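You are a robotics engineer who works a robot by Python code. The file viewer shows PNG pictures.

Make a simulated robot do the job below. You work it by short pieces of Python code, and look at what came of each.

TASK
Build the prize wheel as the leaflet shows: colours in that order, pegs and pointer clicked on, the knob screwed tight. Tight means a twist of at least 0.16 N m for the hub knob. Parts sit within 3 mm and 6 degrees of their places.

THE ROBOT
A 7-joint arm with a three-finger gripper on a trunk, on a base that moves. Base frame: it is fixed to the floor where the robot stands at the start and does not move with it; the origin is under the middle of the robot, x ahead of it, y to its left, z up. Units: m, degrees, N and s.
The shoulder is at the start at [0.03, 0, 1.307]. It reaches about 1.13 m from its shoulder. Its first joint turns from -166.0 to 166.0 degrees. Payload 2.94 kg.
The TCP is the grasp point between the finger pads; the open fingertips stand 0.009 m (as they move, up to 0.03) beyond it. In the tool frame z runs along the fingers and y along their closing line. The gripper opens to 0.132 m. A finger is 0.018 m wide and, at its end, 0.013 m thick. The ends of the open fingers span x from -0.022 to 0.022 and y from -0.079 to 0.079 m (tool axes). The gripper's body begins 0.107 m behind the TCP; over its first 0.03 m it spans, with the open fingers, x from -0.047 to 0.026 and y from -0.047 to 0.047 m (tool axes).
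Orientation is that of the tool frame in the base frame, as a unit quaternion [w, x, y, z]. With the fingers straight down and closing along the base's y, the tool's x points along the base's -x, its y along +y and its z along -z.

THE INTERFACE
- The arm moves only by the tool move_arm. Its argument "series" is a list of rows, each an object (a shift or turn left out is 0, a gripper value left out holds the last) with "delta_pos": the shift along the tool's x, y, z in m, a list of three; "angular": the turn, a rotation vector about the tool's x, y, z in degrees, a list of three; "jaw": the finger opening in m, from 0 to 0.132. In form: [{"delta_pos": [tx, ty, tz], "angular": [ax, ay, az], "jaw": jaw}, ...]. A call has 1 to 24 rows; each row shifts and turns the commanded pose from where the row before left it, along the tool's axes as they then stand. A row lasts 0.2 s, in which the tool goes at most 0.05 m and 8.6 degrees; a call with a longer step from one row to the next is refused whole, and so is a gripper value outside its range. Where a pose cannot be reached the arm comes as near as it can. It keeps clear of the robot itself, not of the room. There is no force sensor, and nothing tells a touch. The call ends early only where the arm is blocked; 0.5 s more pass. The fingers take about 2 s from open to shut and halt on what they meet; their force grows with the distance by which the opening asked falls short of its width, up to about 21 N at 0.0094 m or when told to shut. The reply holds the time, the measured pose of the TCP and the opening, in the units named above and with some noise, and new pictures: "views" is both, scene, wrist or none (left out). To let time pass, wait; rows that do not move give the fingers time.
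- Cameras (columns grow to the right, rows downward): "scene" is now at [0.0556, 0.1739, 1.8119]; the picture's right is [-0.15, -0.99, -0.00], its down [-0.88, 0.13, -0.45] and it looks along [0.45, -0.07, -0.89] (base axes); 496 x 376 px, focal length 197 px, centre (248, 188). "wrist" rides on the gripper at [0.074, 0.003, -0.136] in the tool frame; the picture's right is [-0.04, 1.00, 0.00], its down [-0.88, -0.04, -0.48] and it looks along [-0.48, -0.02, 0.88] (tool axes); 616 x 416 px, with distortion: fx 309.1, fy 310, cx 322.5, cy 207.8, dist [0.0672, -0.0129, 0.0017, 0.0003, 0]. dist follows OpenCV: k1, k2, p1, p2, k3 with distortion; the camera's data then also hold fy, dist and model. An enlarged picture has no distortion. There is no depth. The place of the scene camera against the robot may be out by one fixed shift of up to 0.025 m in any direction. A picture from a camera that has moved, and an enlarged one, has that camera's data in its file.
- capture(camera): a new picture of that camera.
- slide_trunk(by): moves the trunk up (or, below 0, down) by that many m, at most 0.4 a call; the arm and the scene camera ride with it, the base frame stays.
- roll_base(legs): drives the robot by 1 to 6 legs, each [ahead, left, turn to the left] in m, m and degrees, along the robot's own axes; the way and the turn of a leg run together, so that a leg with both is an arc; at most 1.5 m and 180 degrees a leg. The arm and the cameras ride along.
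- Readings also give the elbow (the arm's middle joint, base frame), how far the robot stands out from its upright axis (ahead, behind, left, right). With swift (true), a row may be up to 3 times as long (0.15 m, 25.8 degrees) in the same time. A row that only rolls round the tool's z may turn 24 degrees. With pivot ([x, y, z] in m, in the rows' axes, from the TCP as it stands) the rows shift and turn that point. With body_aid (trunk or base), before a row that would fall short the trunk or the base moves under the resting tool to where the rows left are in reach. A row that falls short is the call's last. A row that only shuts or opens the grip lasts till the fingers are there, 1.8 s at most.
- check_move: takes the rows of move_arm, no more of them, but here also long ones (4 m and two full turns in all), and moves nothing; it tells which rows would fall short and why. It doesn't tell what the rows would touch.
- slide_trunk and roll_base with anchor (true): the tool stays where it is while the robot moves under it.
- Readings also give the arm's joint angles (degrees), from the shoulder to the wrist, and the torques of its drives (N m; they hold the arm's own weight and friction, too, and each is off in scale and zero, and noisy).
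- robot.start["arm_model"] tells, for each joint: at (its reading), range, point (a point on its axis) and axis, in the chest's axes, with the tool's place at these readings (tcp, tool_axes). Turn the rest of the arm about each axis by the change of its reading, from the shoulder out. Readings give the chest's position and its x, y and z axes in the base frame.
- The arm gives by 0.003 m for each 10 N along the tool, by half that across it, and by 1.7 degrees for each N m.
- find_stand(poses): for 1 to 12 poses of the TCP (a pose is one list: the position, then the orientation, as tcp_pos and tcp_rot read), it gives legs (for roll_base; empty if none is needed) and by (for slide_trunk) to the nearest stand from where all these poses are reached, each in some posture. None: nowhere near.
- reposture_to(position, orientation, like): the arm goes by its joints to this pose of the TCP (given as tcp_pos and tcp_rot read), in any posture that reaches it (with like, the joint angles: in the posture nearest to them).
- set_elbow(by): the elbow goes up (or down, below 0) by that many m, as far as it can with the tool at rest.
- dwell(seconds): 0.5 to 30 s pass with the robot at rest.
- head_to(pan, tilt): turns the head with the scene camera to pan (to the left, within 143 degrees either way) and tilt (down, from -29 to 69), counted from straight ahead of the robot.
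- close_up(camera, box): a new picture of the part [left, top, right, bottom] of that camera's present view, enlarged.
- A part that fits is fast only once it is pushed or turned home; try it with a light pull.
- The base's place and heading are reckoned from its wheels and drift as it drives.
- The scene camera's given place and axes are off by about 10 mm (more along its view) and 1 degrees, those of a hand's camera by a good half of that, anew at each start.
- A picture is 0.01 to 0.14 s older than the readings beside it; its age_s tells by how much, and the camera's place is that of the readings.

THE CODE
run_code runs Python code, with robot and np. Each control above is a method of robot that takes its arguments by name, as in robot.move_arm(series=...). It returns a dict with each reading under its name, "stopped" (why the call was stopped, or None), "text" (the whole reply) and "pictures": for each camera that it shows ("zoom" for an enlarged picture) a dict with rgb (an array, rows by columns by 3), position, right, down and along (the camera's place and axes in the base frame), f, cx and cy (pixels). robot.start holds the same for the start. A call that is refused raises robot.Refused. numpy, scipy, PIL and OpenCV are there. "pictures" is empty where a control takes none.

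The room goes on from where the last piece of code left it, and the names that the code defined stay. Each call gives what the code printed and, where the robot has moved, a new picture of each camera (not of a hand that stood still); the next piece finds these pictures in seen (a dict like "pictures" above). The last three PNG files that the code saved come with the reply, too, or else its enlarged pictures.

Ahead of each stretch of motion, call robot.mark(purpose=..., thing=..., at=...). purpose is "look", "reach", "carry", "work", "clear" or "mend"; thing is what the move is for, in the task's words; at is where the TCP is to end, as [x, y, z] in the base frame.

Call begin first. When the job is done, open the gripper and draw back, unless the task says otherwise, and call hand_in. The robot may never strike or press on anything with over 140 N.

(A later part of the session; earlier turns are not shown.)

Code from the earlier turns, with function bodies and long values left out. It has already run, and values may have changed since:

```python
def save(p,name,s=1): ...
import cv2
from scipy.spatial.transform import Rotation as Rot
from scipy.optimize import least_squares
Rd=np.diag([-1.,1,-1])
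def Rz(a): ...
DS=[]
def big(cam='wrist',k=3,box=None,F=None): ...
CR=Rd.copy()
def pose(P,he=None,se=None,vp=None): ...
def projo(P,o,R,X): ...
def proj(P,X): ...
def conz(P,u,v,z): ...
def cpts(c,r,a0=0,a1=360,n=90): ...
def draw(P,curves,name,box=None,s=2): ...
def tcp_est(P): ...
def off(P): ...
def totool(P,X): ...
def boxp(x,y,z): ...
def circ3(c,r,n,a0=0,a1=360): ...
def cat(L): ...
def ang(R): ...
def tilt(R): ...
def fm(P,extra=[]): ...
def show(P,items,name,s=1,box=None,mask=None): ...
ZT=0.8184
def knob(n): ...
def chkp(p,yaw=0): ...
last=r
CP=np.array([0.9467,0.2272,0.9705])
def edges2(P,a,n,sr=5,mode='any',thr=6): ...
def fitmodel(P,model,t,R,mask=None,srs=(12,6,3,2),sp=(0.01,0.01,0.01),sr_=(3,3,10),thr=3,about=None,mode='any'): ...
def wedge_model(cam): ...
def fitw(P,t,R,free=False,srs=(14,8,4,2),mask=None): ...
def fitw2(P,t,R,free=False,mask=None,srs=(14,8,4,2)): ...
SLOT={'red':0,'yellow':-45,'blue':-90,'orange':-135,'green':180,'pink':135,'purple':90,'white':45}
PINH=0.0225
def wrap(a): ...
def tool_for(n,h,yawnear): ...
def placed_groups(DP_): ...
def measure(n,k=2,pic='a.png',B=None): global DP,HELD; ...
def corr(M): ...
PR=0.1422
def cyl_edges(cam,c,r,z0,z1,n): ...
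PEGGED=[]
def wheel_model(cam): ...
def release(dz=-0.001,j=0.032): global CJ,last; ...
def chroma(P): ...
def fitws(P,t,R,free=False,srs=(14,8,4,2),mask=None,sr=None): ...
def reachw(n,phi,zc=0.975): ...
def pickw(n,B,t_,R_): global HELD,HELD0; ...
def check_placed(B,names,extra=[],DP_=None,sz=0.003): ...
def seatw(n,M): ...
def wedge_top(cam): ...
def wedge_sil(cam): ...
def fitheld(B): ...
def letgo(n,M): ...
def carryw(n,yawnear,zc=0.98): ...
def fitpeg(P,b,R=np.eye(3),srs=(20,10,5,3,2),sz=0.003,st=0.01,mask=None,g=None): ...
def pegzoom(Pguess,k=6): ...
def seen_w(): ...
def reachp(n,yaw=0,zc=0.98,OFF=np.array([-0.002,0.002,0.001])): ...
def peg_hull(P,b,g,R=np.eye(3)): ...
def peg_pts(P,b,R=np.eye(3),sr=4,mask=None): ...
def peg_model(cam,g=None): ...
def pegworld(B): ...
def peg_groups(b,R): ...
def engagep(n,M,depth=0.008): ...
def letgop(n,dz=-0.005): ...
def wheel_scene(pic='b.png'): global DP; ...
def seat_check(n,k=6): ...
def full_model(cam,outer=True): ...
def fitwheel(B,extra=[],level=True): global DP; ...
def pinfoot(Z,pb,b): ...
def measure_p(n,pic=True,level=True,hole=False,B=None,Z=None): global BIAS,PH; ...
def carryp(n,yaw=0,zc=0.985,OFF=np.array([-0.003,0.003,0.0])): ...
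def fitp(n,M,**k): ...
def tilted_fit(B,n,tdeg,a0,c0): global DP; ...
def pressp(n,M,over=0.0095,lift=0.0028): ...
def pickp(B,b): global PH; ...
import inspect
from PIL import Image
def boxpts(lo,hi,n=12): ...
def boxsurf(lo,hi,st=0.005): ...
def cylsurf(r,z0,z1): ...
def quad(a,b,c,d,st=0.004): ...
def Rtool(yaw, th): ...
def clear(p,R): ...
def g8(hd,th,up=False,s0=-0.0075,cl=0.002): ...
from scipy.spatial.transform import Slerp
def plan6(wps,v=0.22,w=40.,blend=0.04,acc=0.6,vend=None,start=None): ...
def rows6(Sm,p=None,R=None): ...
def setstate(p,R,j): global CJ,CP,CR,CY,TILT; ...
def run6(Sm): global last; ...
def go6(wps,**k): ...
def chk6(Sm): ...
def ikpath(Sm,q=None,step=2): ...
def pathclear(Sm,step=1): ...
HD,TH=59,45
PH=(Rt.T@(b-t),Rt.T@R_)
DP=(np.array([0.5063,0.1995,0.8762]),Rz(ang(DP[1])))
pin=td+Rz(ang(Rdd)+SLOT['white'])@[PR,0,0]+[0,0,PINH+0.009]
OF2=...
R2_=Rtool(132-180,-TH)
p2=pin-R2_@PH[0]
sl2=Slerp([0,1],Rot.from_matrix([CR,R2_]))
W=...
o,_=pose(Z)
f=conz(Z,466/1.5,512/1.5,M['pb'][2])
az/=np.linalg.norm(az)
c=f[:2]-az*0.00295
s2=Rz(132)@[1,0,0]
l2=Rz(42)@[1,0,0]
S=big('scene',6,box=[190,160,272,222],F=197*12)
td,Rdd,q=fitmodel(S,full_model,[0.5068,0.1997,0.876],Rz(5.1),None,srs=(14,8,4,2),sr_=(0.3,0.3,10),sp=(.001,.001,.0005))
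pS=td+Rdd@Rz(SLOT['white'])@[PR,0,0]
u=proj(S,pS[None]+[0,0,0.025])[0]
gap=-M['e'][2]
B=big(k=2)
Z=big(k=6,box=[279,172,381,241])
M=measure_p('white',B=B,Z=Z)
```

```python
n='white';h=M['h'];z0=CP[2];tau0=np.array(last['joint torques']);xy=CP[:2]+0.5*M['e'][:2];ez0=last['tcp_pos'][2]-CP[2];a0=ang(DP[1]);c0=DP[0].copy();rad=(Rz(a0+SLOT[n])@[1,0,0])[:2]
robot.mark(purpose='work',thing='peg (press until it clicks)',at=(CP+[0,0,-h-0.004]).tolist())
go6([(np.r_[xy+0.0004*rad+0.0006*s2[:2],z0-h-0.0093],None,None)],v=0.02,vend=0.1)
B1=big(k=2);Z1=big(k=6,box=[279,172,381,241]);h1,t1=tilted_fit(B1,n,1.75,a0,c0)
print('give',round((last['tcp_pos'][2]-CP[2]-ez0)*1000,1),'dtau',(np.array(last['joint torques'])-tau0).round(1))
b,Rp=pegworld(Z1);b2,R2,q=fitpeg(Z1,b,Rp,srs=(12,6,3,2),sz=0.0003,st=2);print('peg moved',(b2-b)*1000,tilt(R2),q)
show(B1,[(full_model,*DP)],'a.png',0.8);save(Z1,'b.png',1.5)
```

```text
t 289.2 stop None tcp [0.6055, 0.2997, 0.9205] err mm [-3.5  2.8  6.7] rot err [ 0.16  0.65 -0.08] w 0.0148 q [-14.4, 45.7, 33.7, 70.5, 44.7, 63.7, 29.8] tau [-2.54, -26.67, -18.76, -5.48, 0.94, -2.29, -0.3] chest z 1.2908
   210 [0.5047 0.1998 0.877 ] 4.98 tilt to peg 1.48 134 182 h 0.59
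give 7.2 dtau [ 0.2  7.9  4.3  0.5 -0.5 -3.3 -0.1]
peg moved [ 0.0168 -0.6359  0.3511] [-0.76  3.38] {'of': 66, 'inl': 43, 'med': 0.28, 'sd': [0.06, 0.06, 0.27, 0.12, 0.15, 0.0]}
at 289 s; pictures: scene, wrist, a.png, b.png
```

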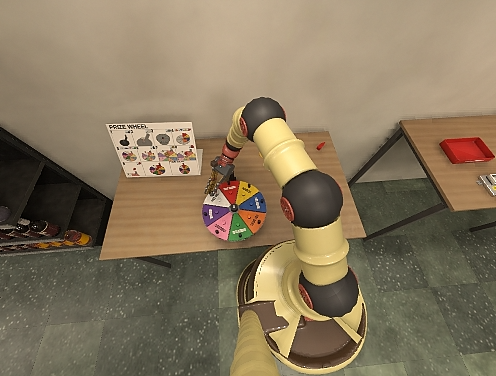

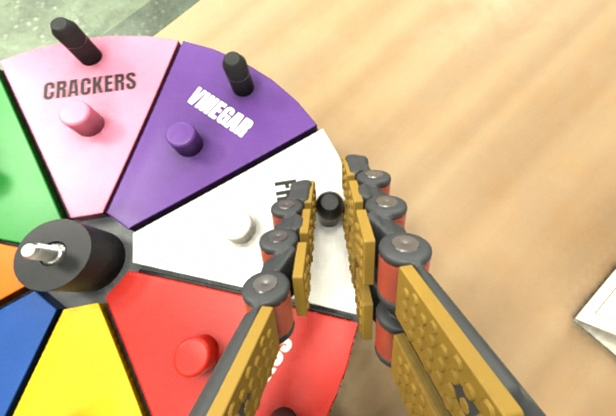

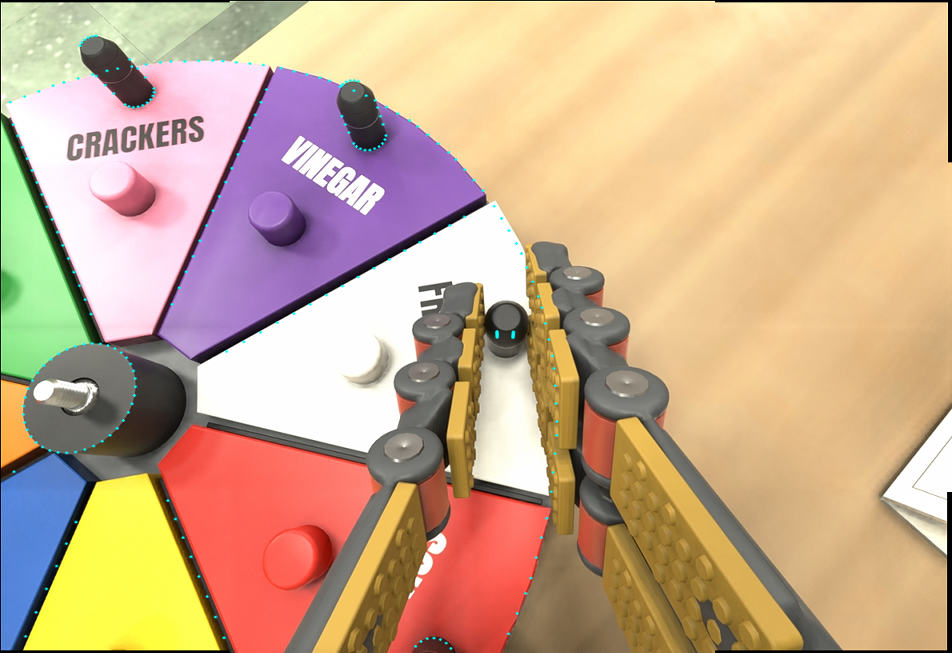

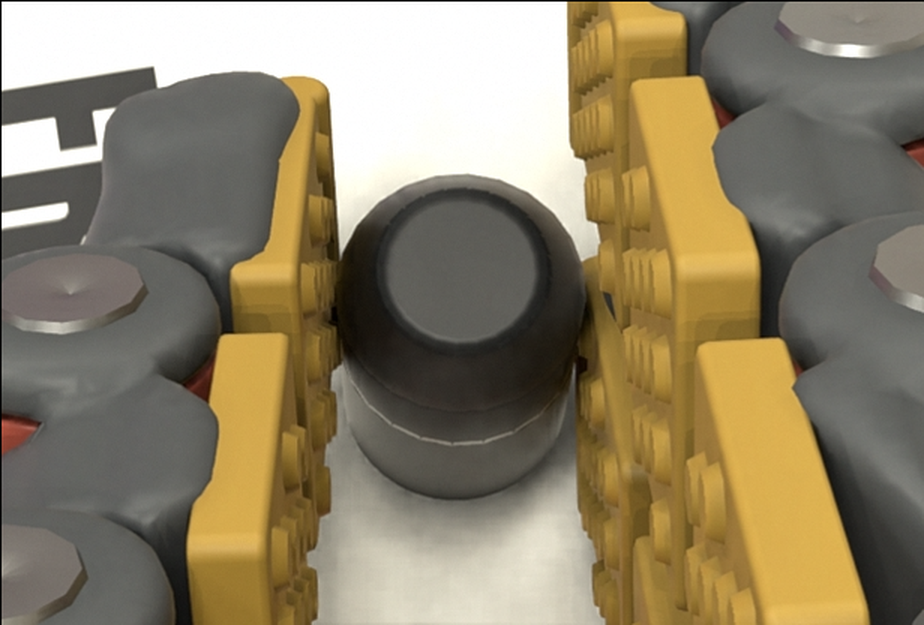

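```python
robot.mark(purpose='work',thing='peg (light pull to check the click)',at=(CP+[0,0,0.012]).tolist())
go6([(np.r_[xy,z0-h+0.0028+0.0004],None,None)],v=0.025,vend=0.06)
B2=big(k=2);Z2=big(k=6,box=[279,172,381,241]);h2,t2=tilted_fit(B2,n,-0.4,a0,c0)
print('dtau',(np.array(last['joint torques'])-tau0).round(1))
b,Rp=pegworld(Z2);b2,R2,q=fitpeg(Z2,b,Rp,srs=(12,6,3,2),sz=0.0003,st=2);print('peg moved',(b2-b)*1000,tilt(R2),q)
show(B2,[(full_model,*DP)],'a.png',0.8);Image.fromarray(np.hstack([z['rgb'][:400,130:490] for z in(M['Z'],Z1,Z2)])).save('b.png')
```

```text
t 290.3 stop None tcp [0.6046, 0.2996, 0.9235] err mm [-4.5  3.4 -2.8] rot err [-0.02  0.1  -0.27] w 0.0148 q [-14.5, 44.3, 34.1, 71.7, 44.9, 63.0, 29.4] tau [-1.71, -35.18, -23.56, -5.3, 1.36, 1.53, -0.07] chest z 1.2907
   212 [0.5049 0.1993 0.8754] 5.45 tilt to peg -0.04 123 194 h 1.85
dtau [ 1.  -0.6 -0.5  0.7 -0.   0.5  0.2]
peg moved [ 0.0496 -0.2071  0.1567] [-1.19  2.58] {'of': 66, 'inl': 42, 'med': 0.28, 'sd': [0.05, 0.06, 0.26, 0.13, 0.12, 0.0]}
at 290 s; pictures: scene, wrist, a.png, b.png
```

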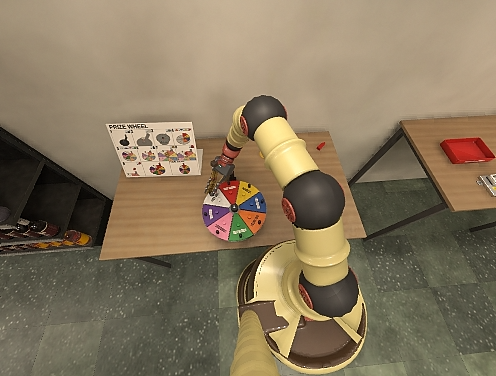

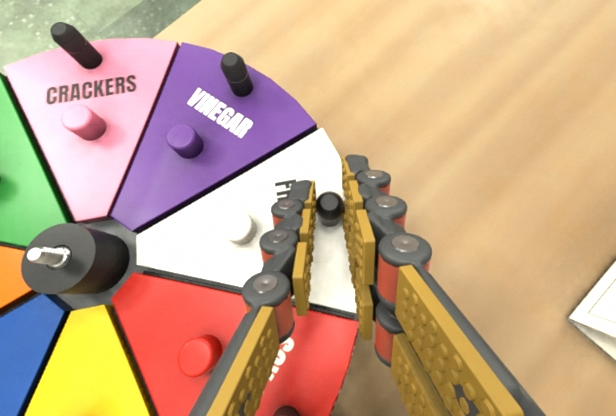

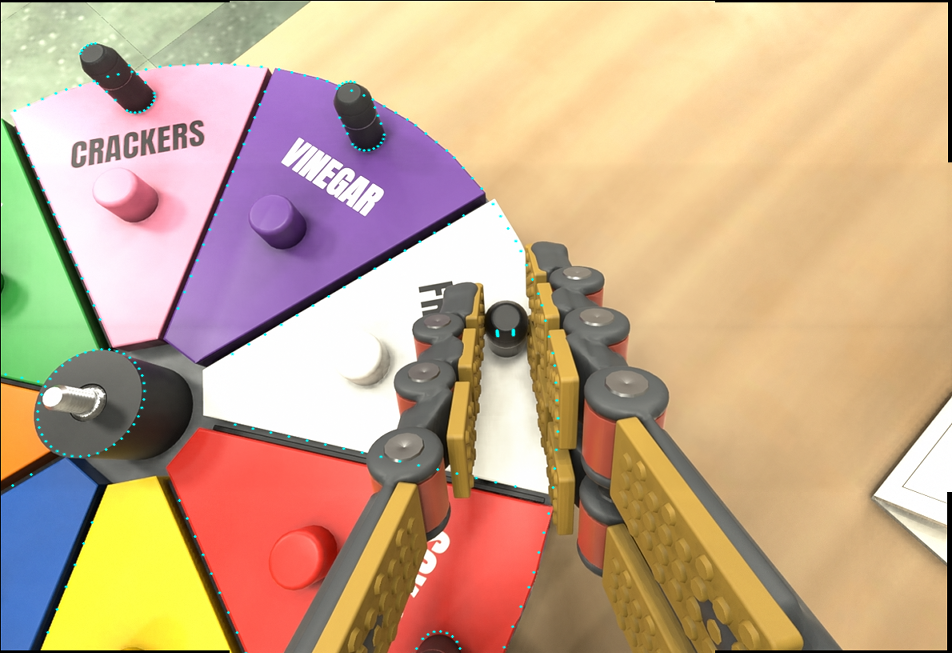

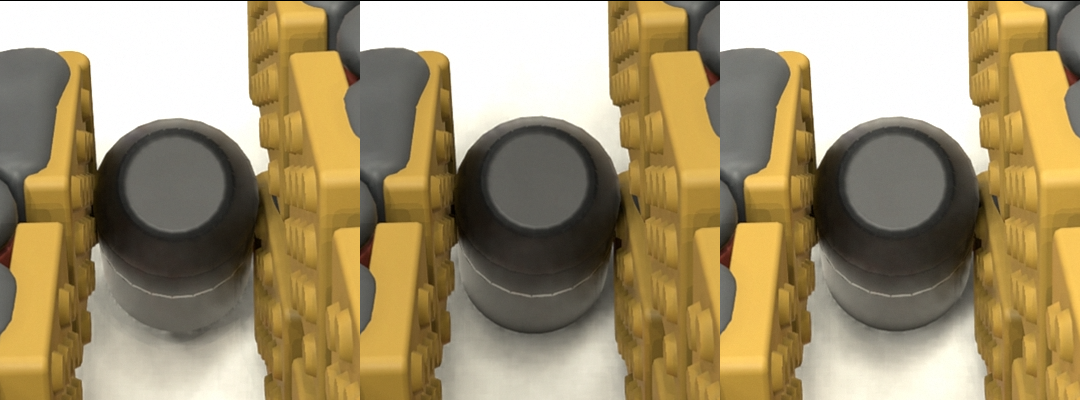

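```python
go6([(CP+[0,0,0.002],None,None)],v=0.02,vend=0.06)
B3=big(k=2);Z3=big(k=6,box=[279,172,381,241]);h3,t3=tilted_fit(B3,n,-0.6,a0,c0)
print('dtau',(np.array(last['joint torques'])-tau0).round(1))
Image.fromarray(np.hstack([z['rgb'][:400,0:490] for z in(Z1,Z2,Z3)])).save('b.png')
Image.fromarray(np.vstack([z['rgb'][300:720,:900] for z in(B1,B2,B3)])).save('a.png')
```

```text
t 291.0 stop None tcp [0.6053, 0.2993, 0.9252] err mm [-3.8  3.1 -3.1] rot err [-0.02  0.1  -0.27] w 0.0148 q [-14.4, 44.1, 34.1, 71.9, 44.8, 63.1, 29.6] tau [-2.17, -35.87, -24.34, -6.38, 1.79, 1.57, -0.1] chest z 1.2908
   214 [0.5057 0.2012 0.8757] 5.29 tilt to peg -1.04 121 195 h 1.96
dtau [ 0.5 -1.3 -1.3 -0.4  0.4  0.6  0.1]
at 291 s; pictures: scene, wrist, b.png, a.png
```

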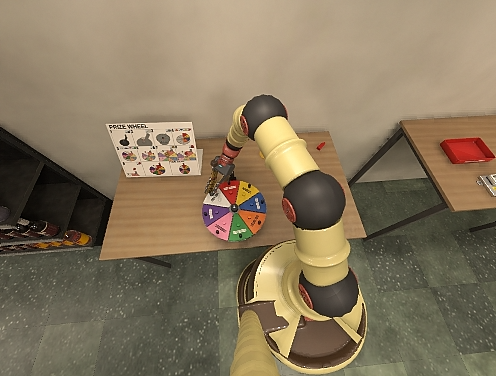

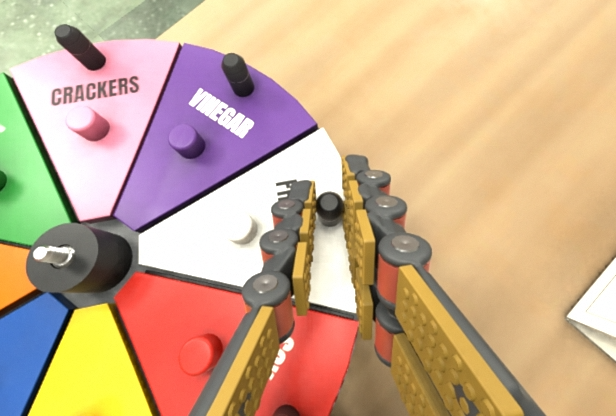

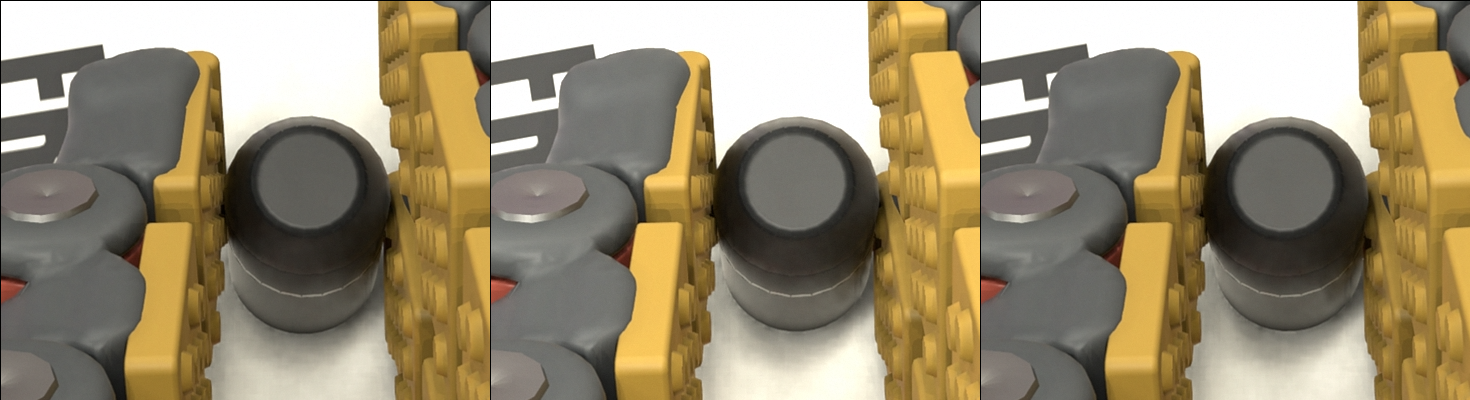

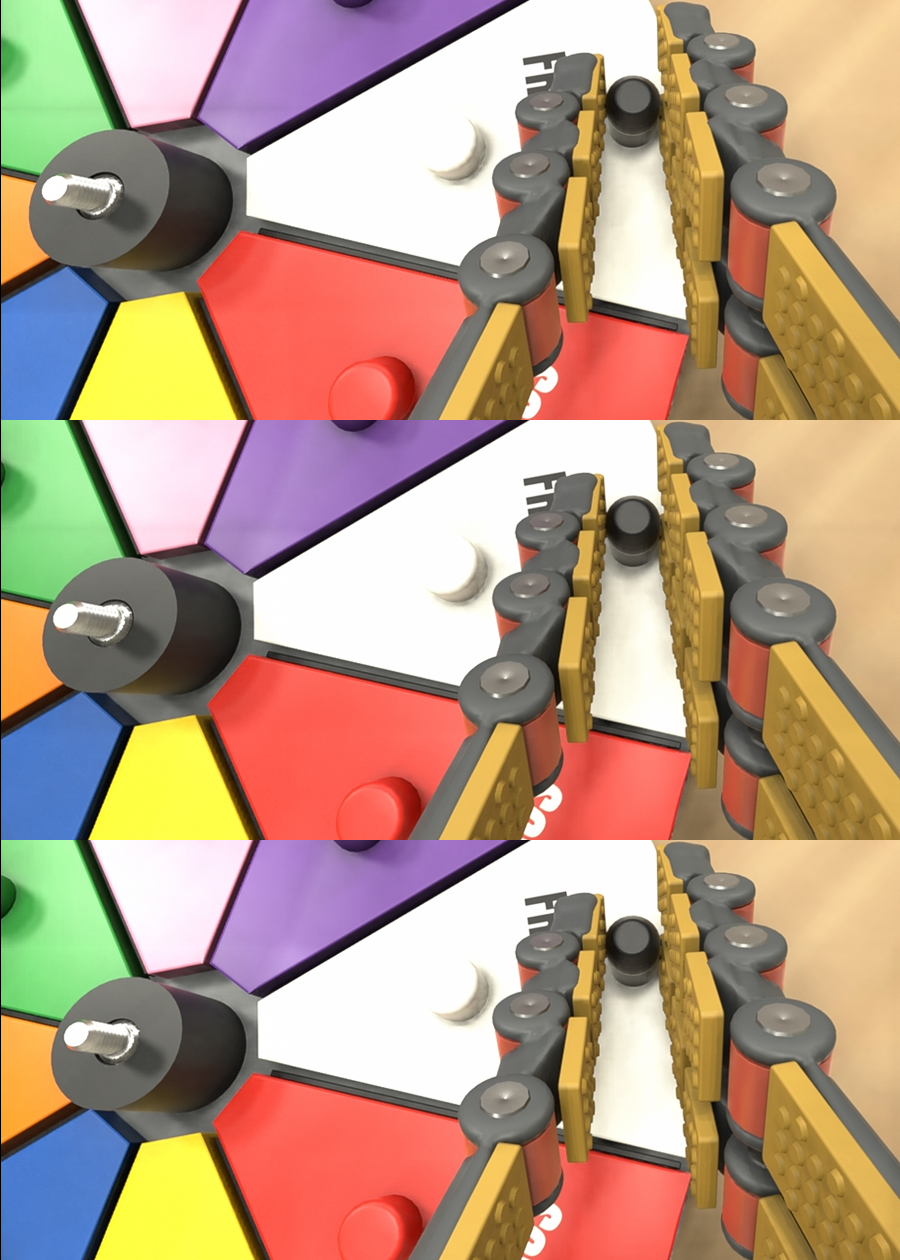

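```python
def views_of(X,rad,maxn=12,minpx=0):
    out=[]
    for P in DS:
        o,R=pose(P);z=(X-o)@R[:,2]
        if z<0.05: continue
        u=proj(P,X[None])[0];r=P['f']*rad/z;H,W=P['rgb'].shape[:2]
        if r*0.6<u[0]<W-r*0.6 and r*0.6<u[1]<H-r*0.6 and r>minpx: out.append((P['id'],u,r))
    return sorted(out,key=lambda a:-a[2])[:maxn]
def contact(V,name,cols=4,sz=380):
    T=[]
    for i,u,r in V:
        r=int(r*1.25);c=cv2.resize(cv2.getRectSubPix(DS[i]['rgb'],(2*r,2*r),(u[0],u[1])),(sz,sz),interpolation=cv2.INTER_CUBIC);cv2.putText(c,'%d %s r%d'%(i,DS[i]['cam'],r),(3,16),0,0.6,(0,255,0),2);T.append(c)
    while len(T)%cols: T.append(np.zeros_like(T[0]))
    Image.fromarray(np.vstack([np.hstack(T[i:i+cols]) for i in range(0,len(T),cols)])).save(name)
contact(views_of(np.array([0.862,-0.037,ZT+0.01]),0.04),'a.png')
contact(views_of(np.array([0.673,-0.271,ZT+0.01]),0.025),'b.png')
contact(views_of(np.array([0.862,-0.39,ZT+0.01]),0.04),'c.png')
```

```text
at 291 s; pictures: a.png, b.png, c.png
```

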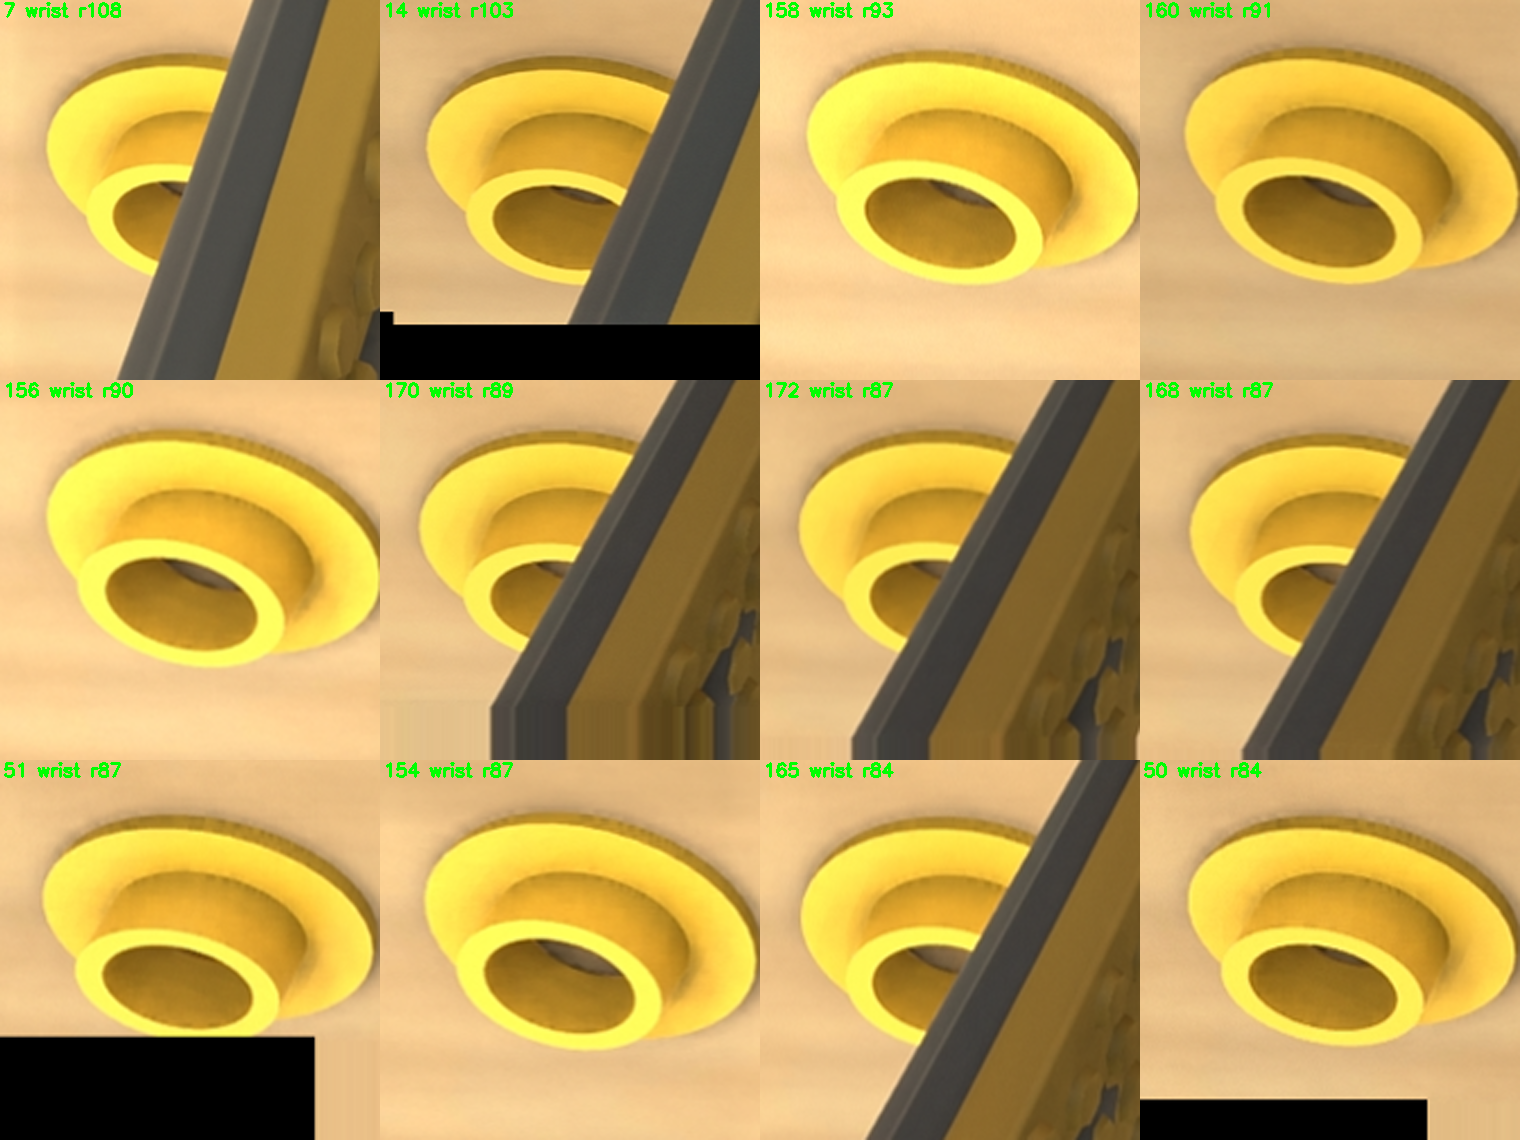

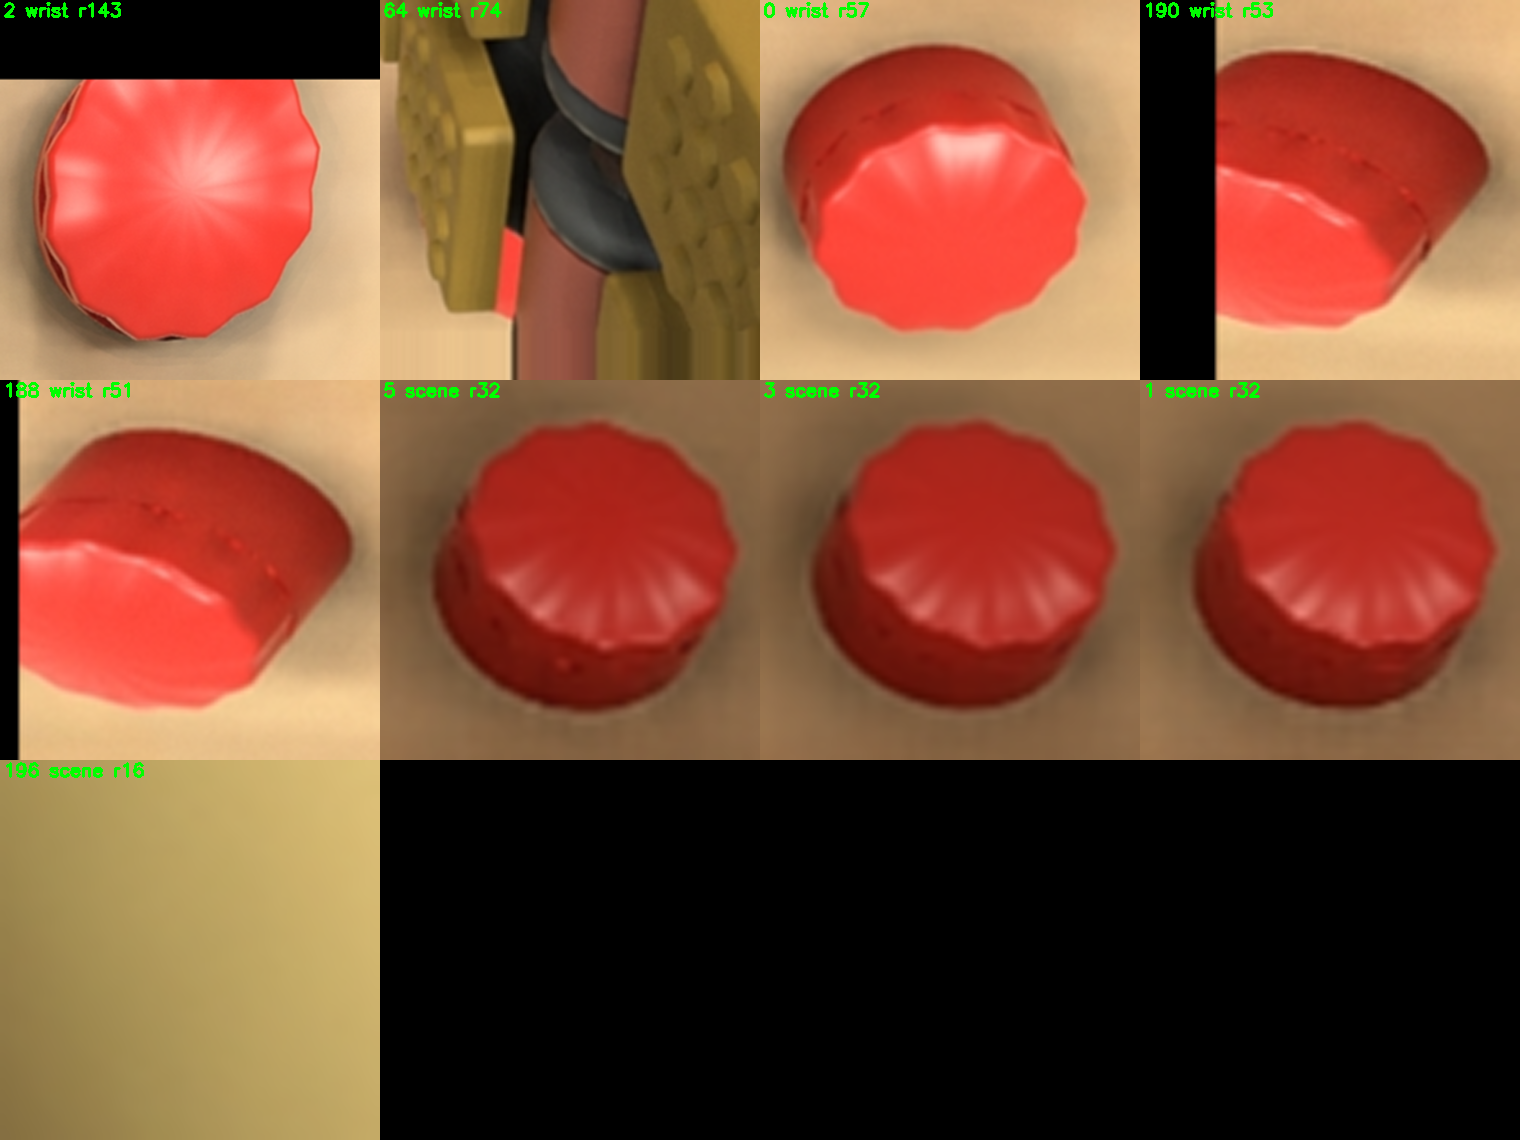

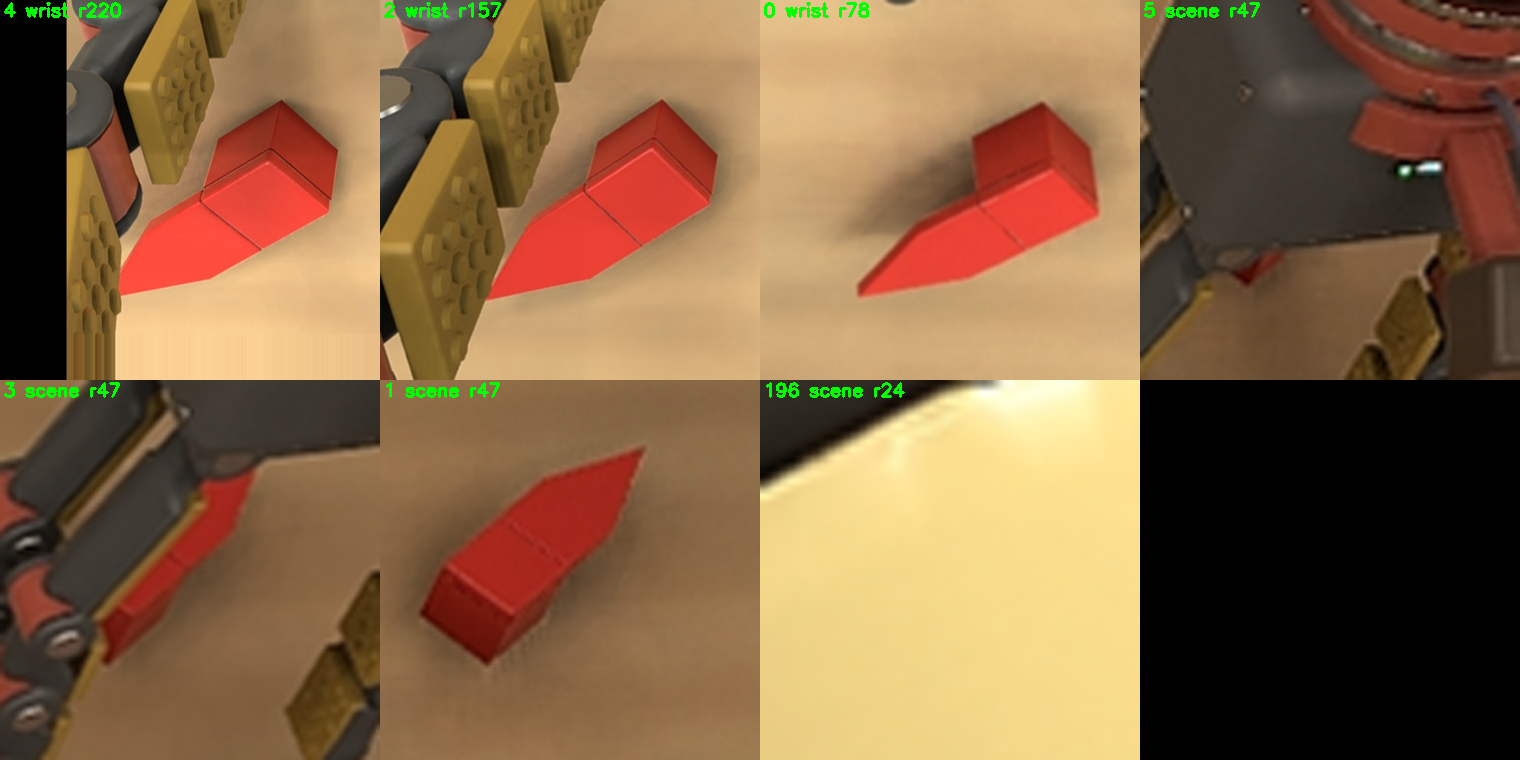

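```python
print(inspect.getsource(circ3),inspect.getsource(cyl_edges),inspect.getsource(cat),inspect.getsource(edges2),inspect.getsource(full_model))
def fitpar(views,model,x0,sig,srs=(8,4,2,2),thr=4,vsig=0.0007,masks=None):
    """model(x,cam)->(X,Tg) world; per-view camera shift allowed"""
    x0=np.array(x0,float);nx=len(x0);y=np.r_[x0,np.zeros(3*len(views))]
    for sr in srs:
        obs=[]
        for k,P in enumerate(views):
            o,Rc=pose(P);o2=o+y[nx+3*k:nx+3*k+3];X,Tg=model(y[:nx],o);a=projo(P,o2,Rc,X);d=projo(P,o2,Rc,X+1e-4*Tg)-a;d/=np.linalg.norm(d,axis=1)[:,None];n=np.c_[-d[:,1],d[:,0]]
            H,W=P['rgb'].shape[:2];kk=(a[:,0]>14)&(a[:,1]>14)&(a[:,0]<W-14)&(a[:,1]<H-14)
            if masks and masks[k] is not None: kk[kk]=~masks[k][a[kk,1].astype(int),a[kk,0].astype(int)]
            idx=np.where(kk)[0];uv,ok=edges2(P,a[idx],n[idx],sr,'any',thr);obs.append((idx[ok],uv[ok],n[idx[ok]],o,Rc))
        sc=max(0.5,sr/4)
        def res(y): return [((projo(P,o+y[nx+3*k:nx+3*k+3],Rc,model(y[:nx],o)[0][i])-uv)*n).sum(1) for k,(P,(i,uv,n,o,Rc)) in enumerate(zip(views,obs))]
        def f(y):
            e=np.concatenate(res(y))/sc;return np.r_[np.sign(e)*np.sqrt(np.log1p(e*e)+1e-14),(y[:nx]-x0)/np.array(sig),y[nx:]/vsig]
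        s=least_squares(f,y,x_scale=1e-3,max_nfev=25);y=s.x
    print('fit',(y[:nx]*1000).round(2),'inl',[(int((np.abs(e)<1).sum()),len(e)) for e in res(y)],'shifts',(y[nx:]*1000).round(1))
    return y[:nx],y[nx:].reshape(-1,3)
def collar_par(x,cam):
    cx,cy,rf,tf,rn,rb,H=x;az=np.degrees(np.arctan2(cam[1]-cy,cam[0]-cx))
    return cat([circ3([cx,cy,ZT+tf],rf,40,az-120,az+120),circ3([cx,cy,ZT],rf,16,az-60,az+60),circ3([cx,cy,ZT+H],rn,40,0,351),circ3([cx,cy,ZT+H],rb,36,0,350),circ3([cx,cy,ZT+tf],rn,16,az-60,az+60)])
V=[DS[i] for i in (1,158,156,154,51)]
xc,sh=fitpar(V,collar_par,[0.862,-0.037,0.040,0.004,0.024,0.0185,0.021],[.004]*7,srs=(6,4,2,2))
ims=[]
for P,d in zip(V,sh):
    X=collar_par(xc,pose(P)[0])[0]-d;u=proj(P,X);c=u.mean(0).astype(int);ims.append(cv2.resize(draw(P,[X],None,[max(0,c[0]-90),max(0,c[1]-80),c[0]+90,c[1]+70],3),(540,450)))
Image.fromarray(np.hstack(ims[:3])).save('a.png')
```

```text
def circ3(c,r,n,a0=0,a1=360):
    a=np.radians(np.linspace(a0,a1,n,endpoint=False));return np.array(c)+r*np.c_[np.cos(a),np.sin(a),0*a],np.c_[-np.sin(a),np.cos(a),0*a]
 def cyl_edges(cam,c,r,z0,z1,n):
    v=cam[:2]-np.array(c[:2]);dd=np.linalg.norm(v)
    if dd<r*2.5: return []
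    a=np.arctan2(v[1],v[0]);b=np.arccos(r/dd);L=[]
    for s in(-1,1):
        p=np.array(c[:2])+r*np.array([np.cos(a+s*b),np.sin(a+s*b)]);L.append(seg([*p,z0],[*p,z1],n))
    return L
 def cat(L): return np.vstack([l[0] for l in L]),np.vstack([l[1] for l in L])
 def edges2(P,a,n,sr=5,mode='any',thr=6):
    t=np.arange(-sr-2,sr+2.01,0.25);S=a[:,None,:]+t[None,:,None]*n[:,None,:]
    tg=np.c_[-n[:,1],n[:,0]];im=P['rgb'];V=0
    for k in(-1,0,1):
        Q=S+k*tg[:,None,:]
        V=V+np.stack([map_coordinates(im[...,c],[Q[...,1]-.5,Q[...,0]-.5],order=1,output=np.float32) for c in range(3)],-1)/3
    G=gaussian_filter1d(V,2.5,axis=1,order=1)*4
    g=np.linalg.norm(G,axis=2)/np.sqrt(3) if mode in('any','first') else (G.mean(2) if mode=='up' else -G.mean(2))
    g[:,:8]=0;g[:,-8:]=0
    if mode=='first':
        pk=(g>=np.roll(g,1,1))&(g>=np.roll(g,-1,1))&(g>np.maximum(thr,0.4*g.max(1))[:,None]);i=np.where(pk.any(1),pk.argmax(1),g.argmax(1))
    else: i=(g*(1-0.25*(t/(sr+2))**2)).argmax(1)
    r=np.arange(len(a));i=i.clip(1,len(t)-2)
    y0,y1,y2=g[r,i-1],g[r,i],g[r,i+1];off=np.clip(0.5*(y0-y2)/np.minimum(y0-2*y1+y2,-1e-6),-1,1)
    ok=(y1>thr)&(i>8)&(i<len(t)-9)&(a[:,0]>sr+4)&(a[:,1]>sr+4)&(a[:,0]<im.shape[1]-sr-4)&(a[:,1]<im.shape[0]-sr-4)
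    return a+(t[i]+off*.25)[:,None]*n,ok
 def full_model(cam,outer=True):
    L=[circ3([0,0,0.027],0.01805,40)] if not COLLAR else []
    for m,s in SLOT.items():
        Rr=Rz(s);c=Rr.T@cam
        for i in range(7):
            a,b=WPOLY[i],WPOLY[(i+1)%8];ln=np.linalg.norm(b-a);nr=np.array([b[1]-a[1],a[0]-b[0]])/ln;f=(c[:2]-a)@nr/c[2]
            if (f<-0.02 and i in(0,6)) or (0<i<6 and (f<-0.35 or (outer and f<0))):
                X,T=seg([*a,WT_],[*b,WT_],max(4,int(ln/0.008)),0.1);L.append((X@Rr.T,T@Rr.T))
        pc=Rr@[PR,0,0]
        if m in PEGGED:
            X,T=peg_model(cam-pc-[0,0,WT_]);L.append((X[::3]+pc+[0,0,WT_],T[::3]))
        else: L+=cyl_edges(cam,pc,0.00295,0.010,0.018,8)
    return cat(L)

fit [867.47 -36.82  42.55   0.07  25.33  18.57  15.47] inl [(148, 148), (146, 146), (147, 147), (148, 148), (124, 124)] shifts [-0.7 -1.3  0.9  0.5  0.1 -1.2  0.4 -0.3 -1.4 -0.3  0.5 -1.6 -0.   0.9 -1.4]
at 291 s; pictures: a.png
```

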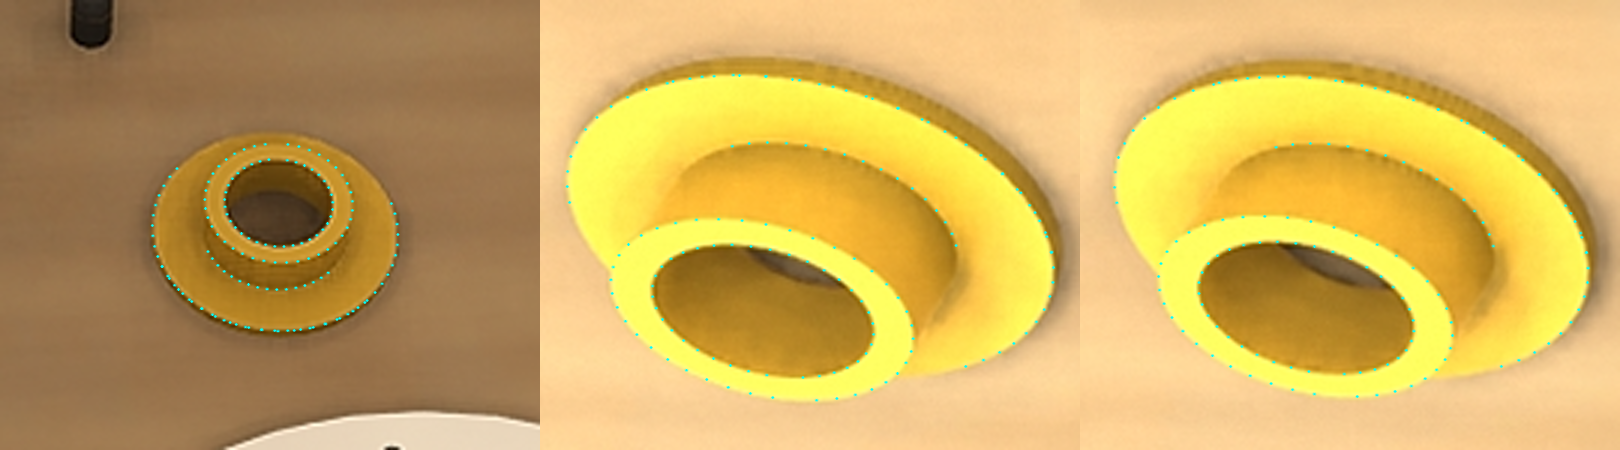

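```python
xc,sh=fitpar(V,collar_par,[0.8638,-0.0355,0.0422,0.003,0.0251,0.0184,0.0184],[.002]*7,srs=(2,2,2))
ims=[]
for P,d in zip(V,sh):
    X=collar_par(xc,pose(P)[0])[0]-d;u=proj(P,X);c=u.mean(0).astype(int);ims.append(cv2.resize(draw(P,[X],None,[max(0,c[0]-90),max(0,c[1]-80),c[0]+90,c[1]+70],3),(540,450)))
Image.fromarray(np.hstack(ims[:3])).save('a.png')
def knob_par(x,cam):
    cx,cy,r,rt,H=x;az=np.degrees(np.arctan2(cam[1]-cy,cam[0]-cx))
    return cat([circ3([cx,cy,ZT],r,30,az-80,az+85),circ3([cx,cy,ZT+H],rt,60,0,360)])
V2=[DS[i] for i in (1,0,188,3)]
xk,sh=fitpar(V2,knob_par,[0.674,-0.271,0.021,0.021,0.021],[.004]*5,srs=(6,4,3,3))
ims=[]
for P,d in zip(V2,sh):
    X=knob_par(xk,pose(P)[0])[0]-d;u=proj(P,X);c=u.mean(0).astype(int);ims.append(cv2.resize(draw(P,[X],None,[max(0,c[0]-60),max(0,c[1]-50),c[0]+60,c[1]+50],4),(540,450)))
Image.fromarray(np.hstack(ims[:3])).save('b.png')
```

```text
fit [864.05 -34.48  42.1    3.9   25.07  18.37  19.13] inl [(132, 137), (146, 146), (147, 147), (148, 148), (124, 124)] shifts [-0.5 -0.  -0.   0.3 -0.3  0.1  0.2 -0.6 -0.2 -0.5  0.1 -0.5  0.4  0.7 -0. ]
fit [ 673.27 -274.08   21.91   21.     19.37] inl [(89, 90), (79, 88), (60, 66), (87, 90)] shifts [-0.1 -0.  -0.   0.  -0.6 -0.3  0.3  0.7 -0.6 -0.2 -0.  -0.1]
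at 291 s; pictures: a.png, b.png
```

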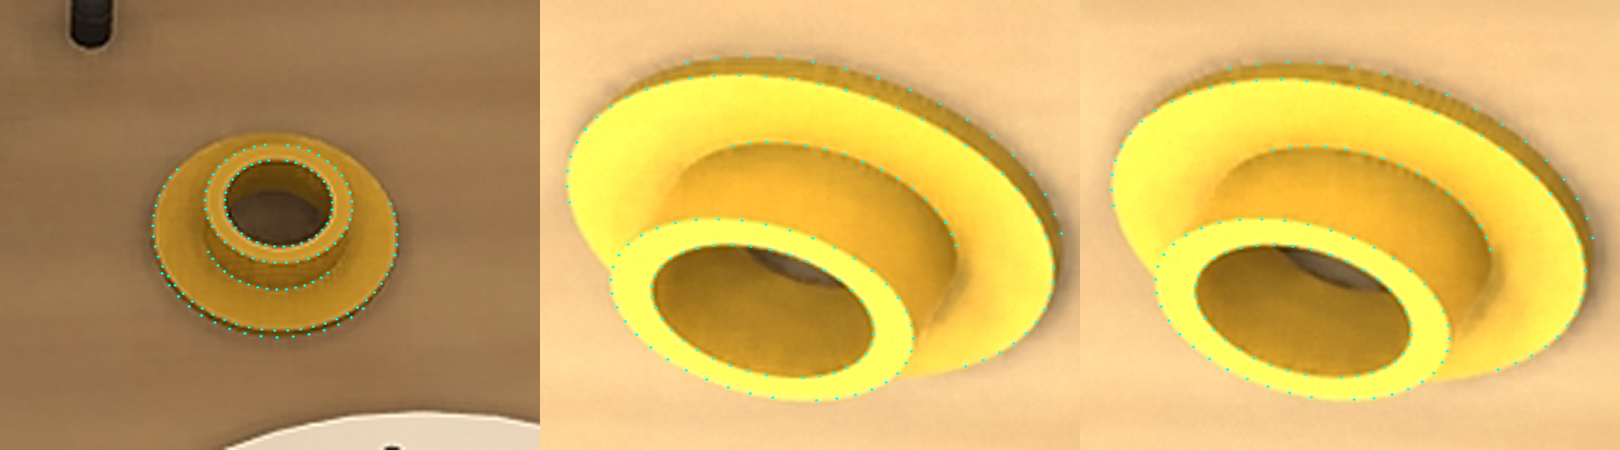

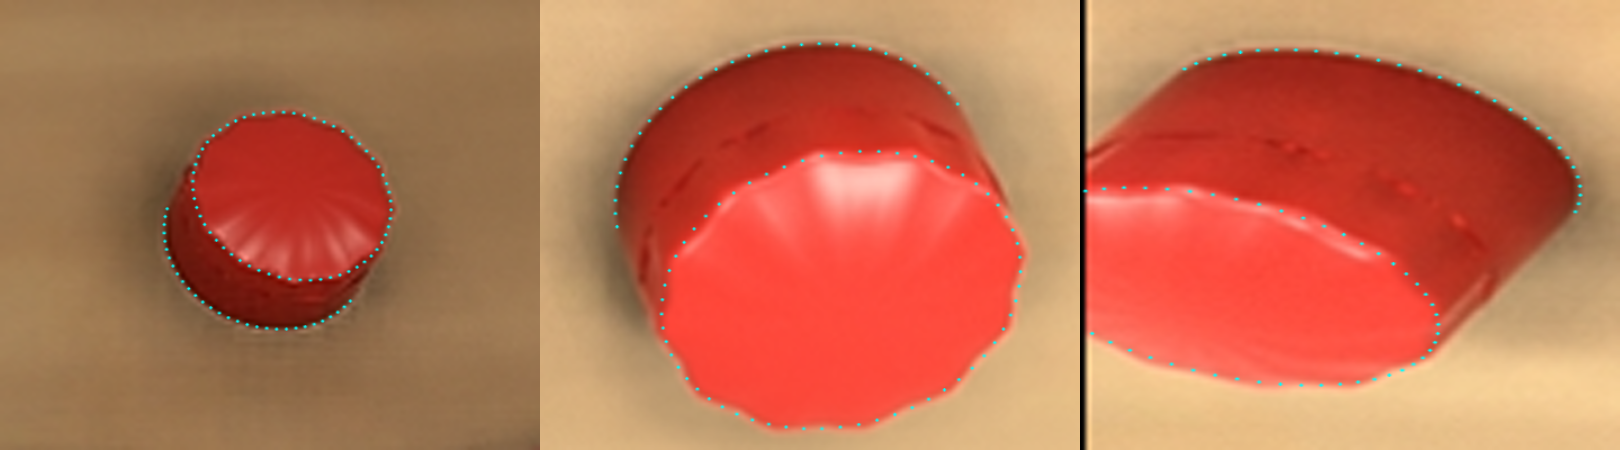

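```python
AX0=np.array([0.5063,0.1995,0]);OFn=np.array([-0.004,0.003,0])
def about(p,R,a,c=AX0-OFn): return Rz(a)@(p-c)+c,Rz(a)@R
pa,Ra=about(CP+[0,0,-0.003],CR,-2.5);pb_,Rb=about(CP+[0,0,-0.003],CR,-8.1)
robot.mark(purpose='work',thing='wheel (turn red to the mast, as the leaflet shows)',at=pb_.tolist())
go6([(pa,Ra,None),(pb_,Rb,None)],v=0.03,blend=0.003,vend=0.06,acc=0.1)
robot.mark(purpose='clear',thing='peg',at=(CP+[0,0,0.05]).tolist())
run6([(CP.copy(),CR,0.030)]*3);PEGGED.append('white')
pc=np.array([xc[0],xc[1],ZT+0.0355]);OFc=np.array([-0.002,0.002,-0.001]);R0=Rz(0)@Rd
robot.mark(purpose='reach',thing='gold collar',at=pc.tolist())
sl2=Slerp([0,1],Rot.from_matrix([CR,R0]))
W=[(CP+[0.008,-0.01,0.068],None,0.034),(np.array([0.76,0.10,0.99]),sl2(0.65).as_matrix(),0.06),(np.r_[pc[:2],0.95]-OFc,R0,0.072),(np.r_[pc[:2],0.885]-OFc,R0,0.072)]
Sm=plan6(W,w=42,blend=0.04,vend=0.3);pathclear(Sm[:10],2);run6(Sm)
B=big(k=3,box=[150,100,500,330]);t,Rt=tcp_est(B)
def collar_model(cam):
    X,T=collar_par(np.r_[0,0,xc[2:]],cam);return X-[0,0,ZT],T
tc,Rc_,q=fitmodel(B,collar_model,[xc[0],xc[1],ZT],np.eye(3),fm(B),srs=(14,8,4,2),sr_=(0.1,0.1,.001),sp=(.004,.004,.002))
print(tc,q,(off(B)*1000).round(1),'in tool',(totool(B,tc)*1000).round(1));show(B,[(collar_model,tc,Rc_)],'a.png')
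wheel_scene('b.png')
```

```text
t 292.4 stop None tcp [0.6184, 0.2847, 0.9242] err mm [-3.8  3.5 -1.1] rot err [ 0.08  0.42 -0.02] w 0.0148 q [-11.8, 42.7, 35.4, 73.7, 49.1, 60.3, 30.3] tau [-1.55, -32.02, -21.81, -5.11, 0.74, 1.05, -0.29] chest z 1.2908
t 293.5 stop None tcp [0.6184, 0.2848, 0.9227] err mm [-3.8  3.6 -2.6] rot err [-0.18  0.38  0.09] w 0.0303 q [-11.8, 42.8, 35.4, 73.6, 49.0, 60.3, 30.4] tau [-1.83, -33.49, -22.05, -4.71, 0.97, 1.44, -0.2] chest z 1.2908
0 [0.624 0.28  0.937] leaf [158, 189, 226, 242] wall 251 table 81 wheel 1
2 [0.642 0.255 0.991] leaf [179, 210, 246, 263] wall 231 table 135 wheel 43
4 [0.684 0.201 0.992] leaf [186, 217, 252, 270] wall 196 table 137 wheel 32
6 [0.728 0.142 0.991] leaf [213, 235, 266, 286] wall 169 table 137 wheel 43
8 [0.774 0.083 0.985] leaf [253, 262, 289, 312] wall 149 table 132 wheel 79
9 [0.799 0.05  0.976] leaf [277, 281, 305, 328] wall 136 table 124 wheel 113
t 297.7 stop None tcp [0.8615, -0.0354, 0.8845] err mm [-4.5  1.1 -1.5] rot err [-0.11 -0.11 -0.34] w 0.0721 q [2.7, 54.4, 26.5, 53.2, -0.1, 45.5, -2.3] tau [-2.07, -38.86, -25.86, -8.56, 0.34, 0.04, -0.18] chest z 1.2919
[ 0.8643 -0.0345  0.8173] {'of': 146, 'inl': 111, 'med': 0.17, 'sd': [0.04, 0.02, 0.08, 0.07, 0.08, 0.0]} [-3.4  1.4 -1.8] in tool [-1.6  0.7 66.9]
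scene wheel [0.5059 0.1995 0.8774] 3.11 [ 0.11 -0.37] 158 448
at 298 s; pictures: scene, wrist, a.png, b.png
```

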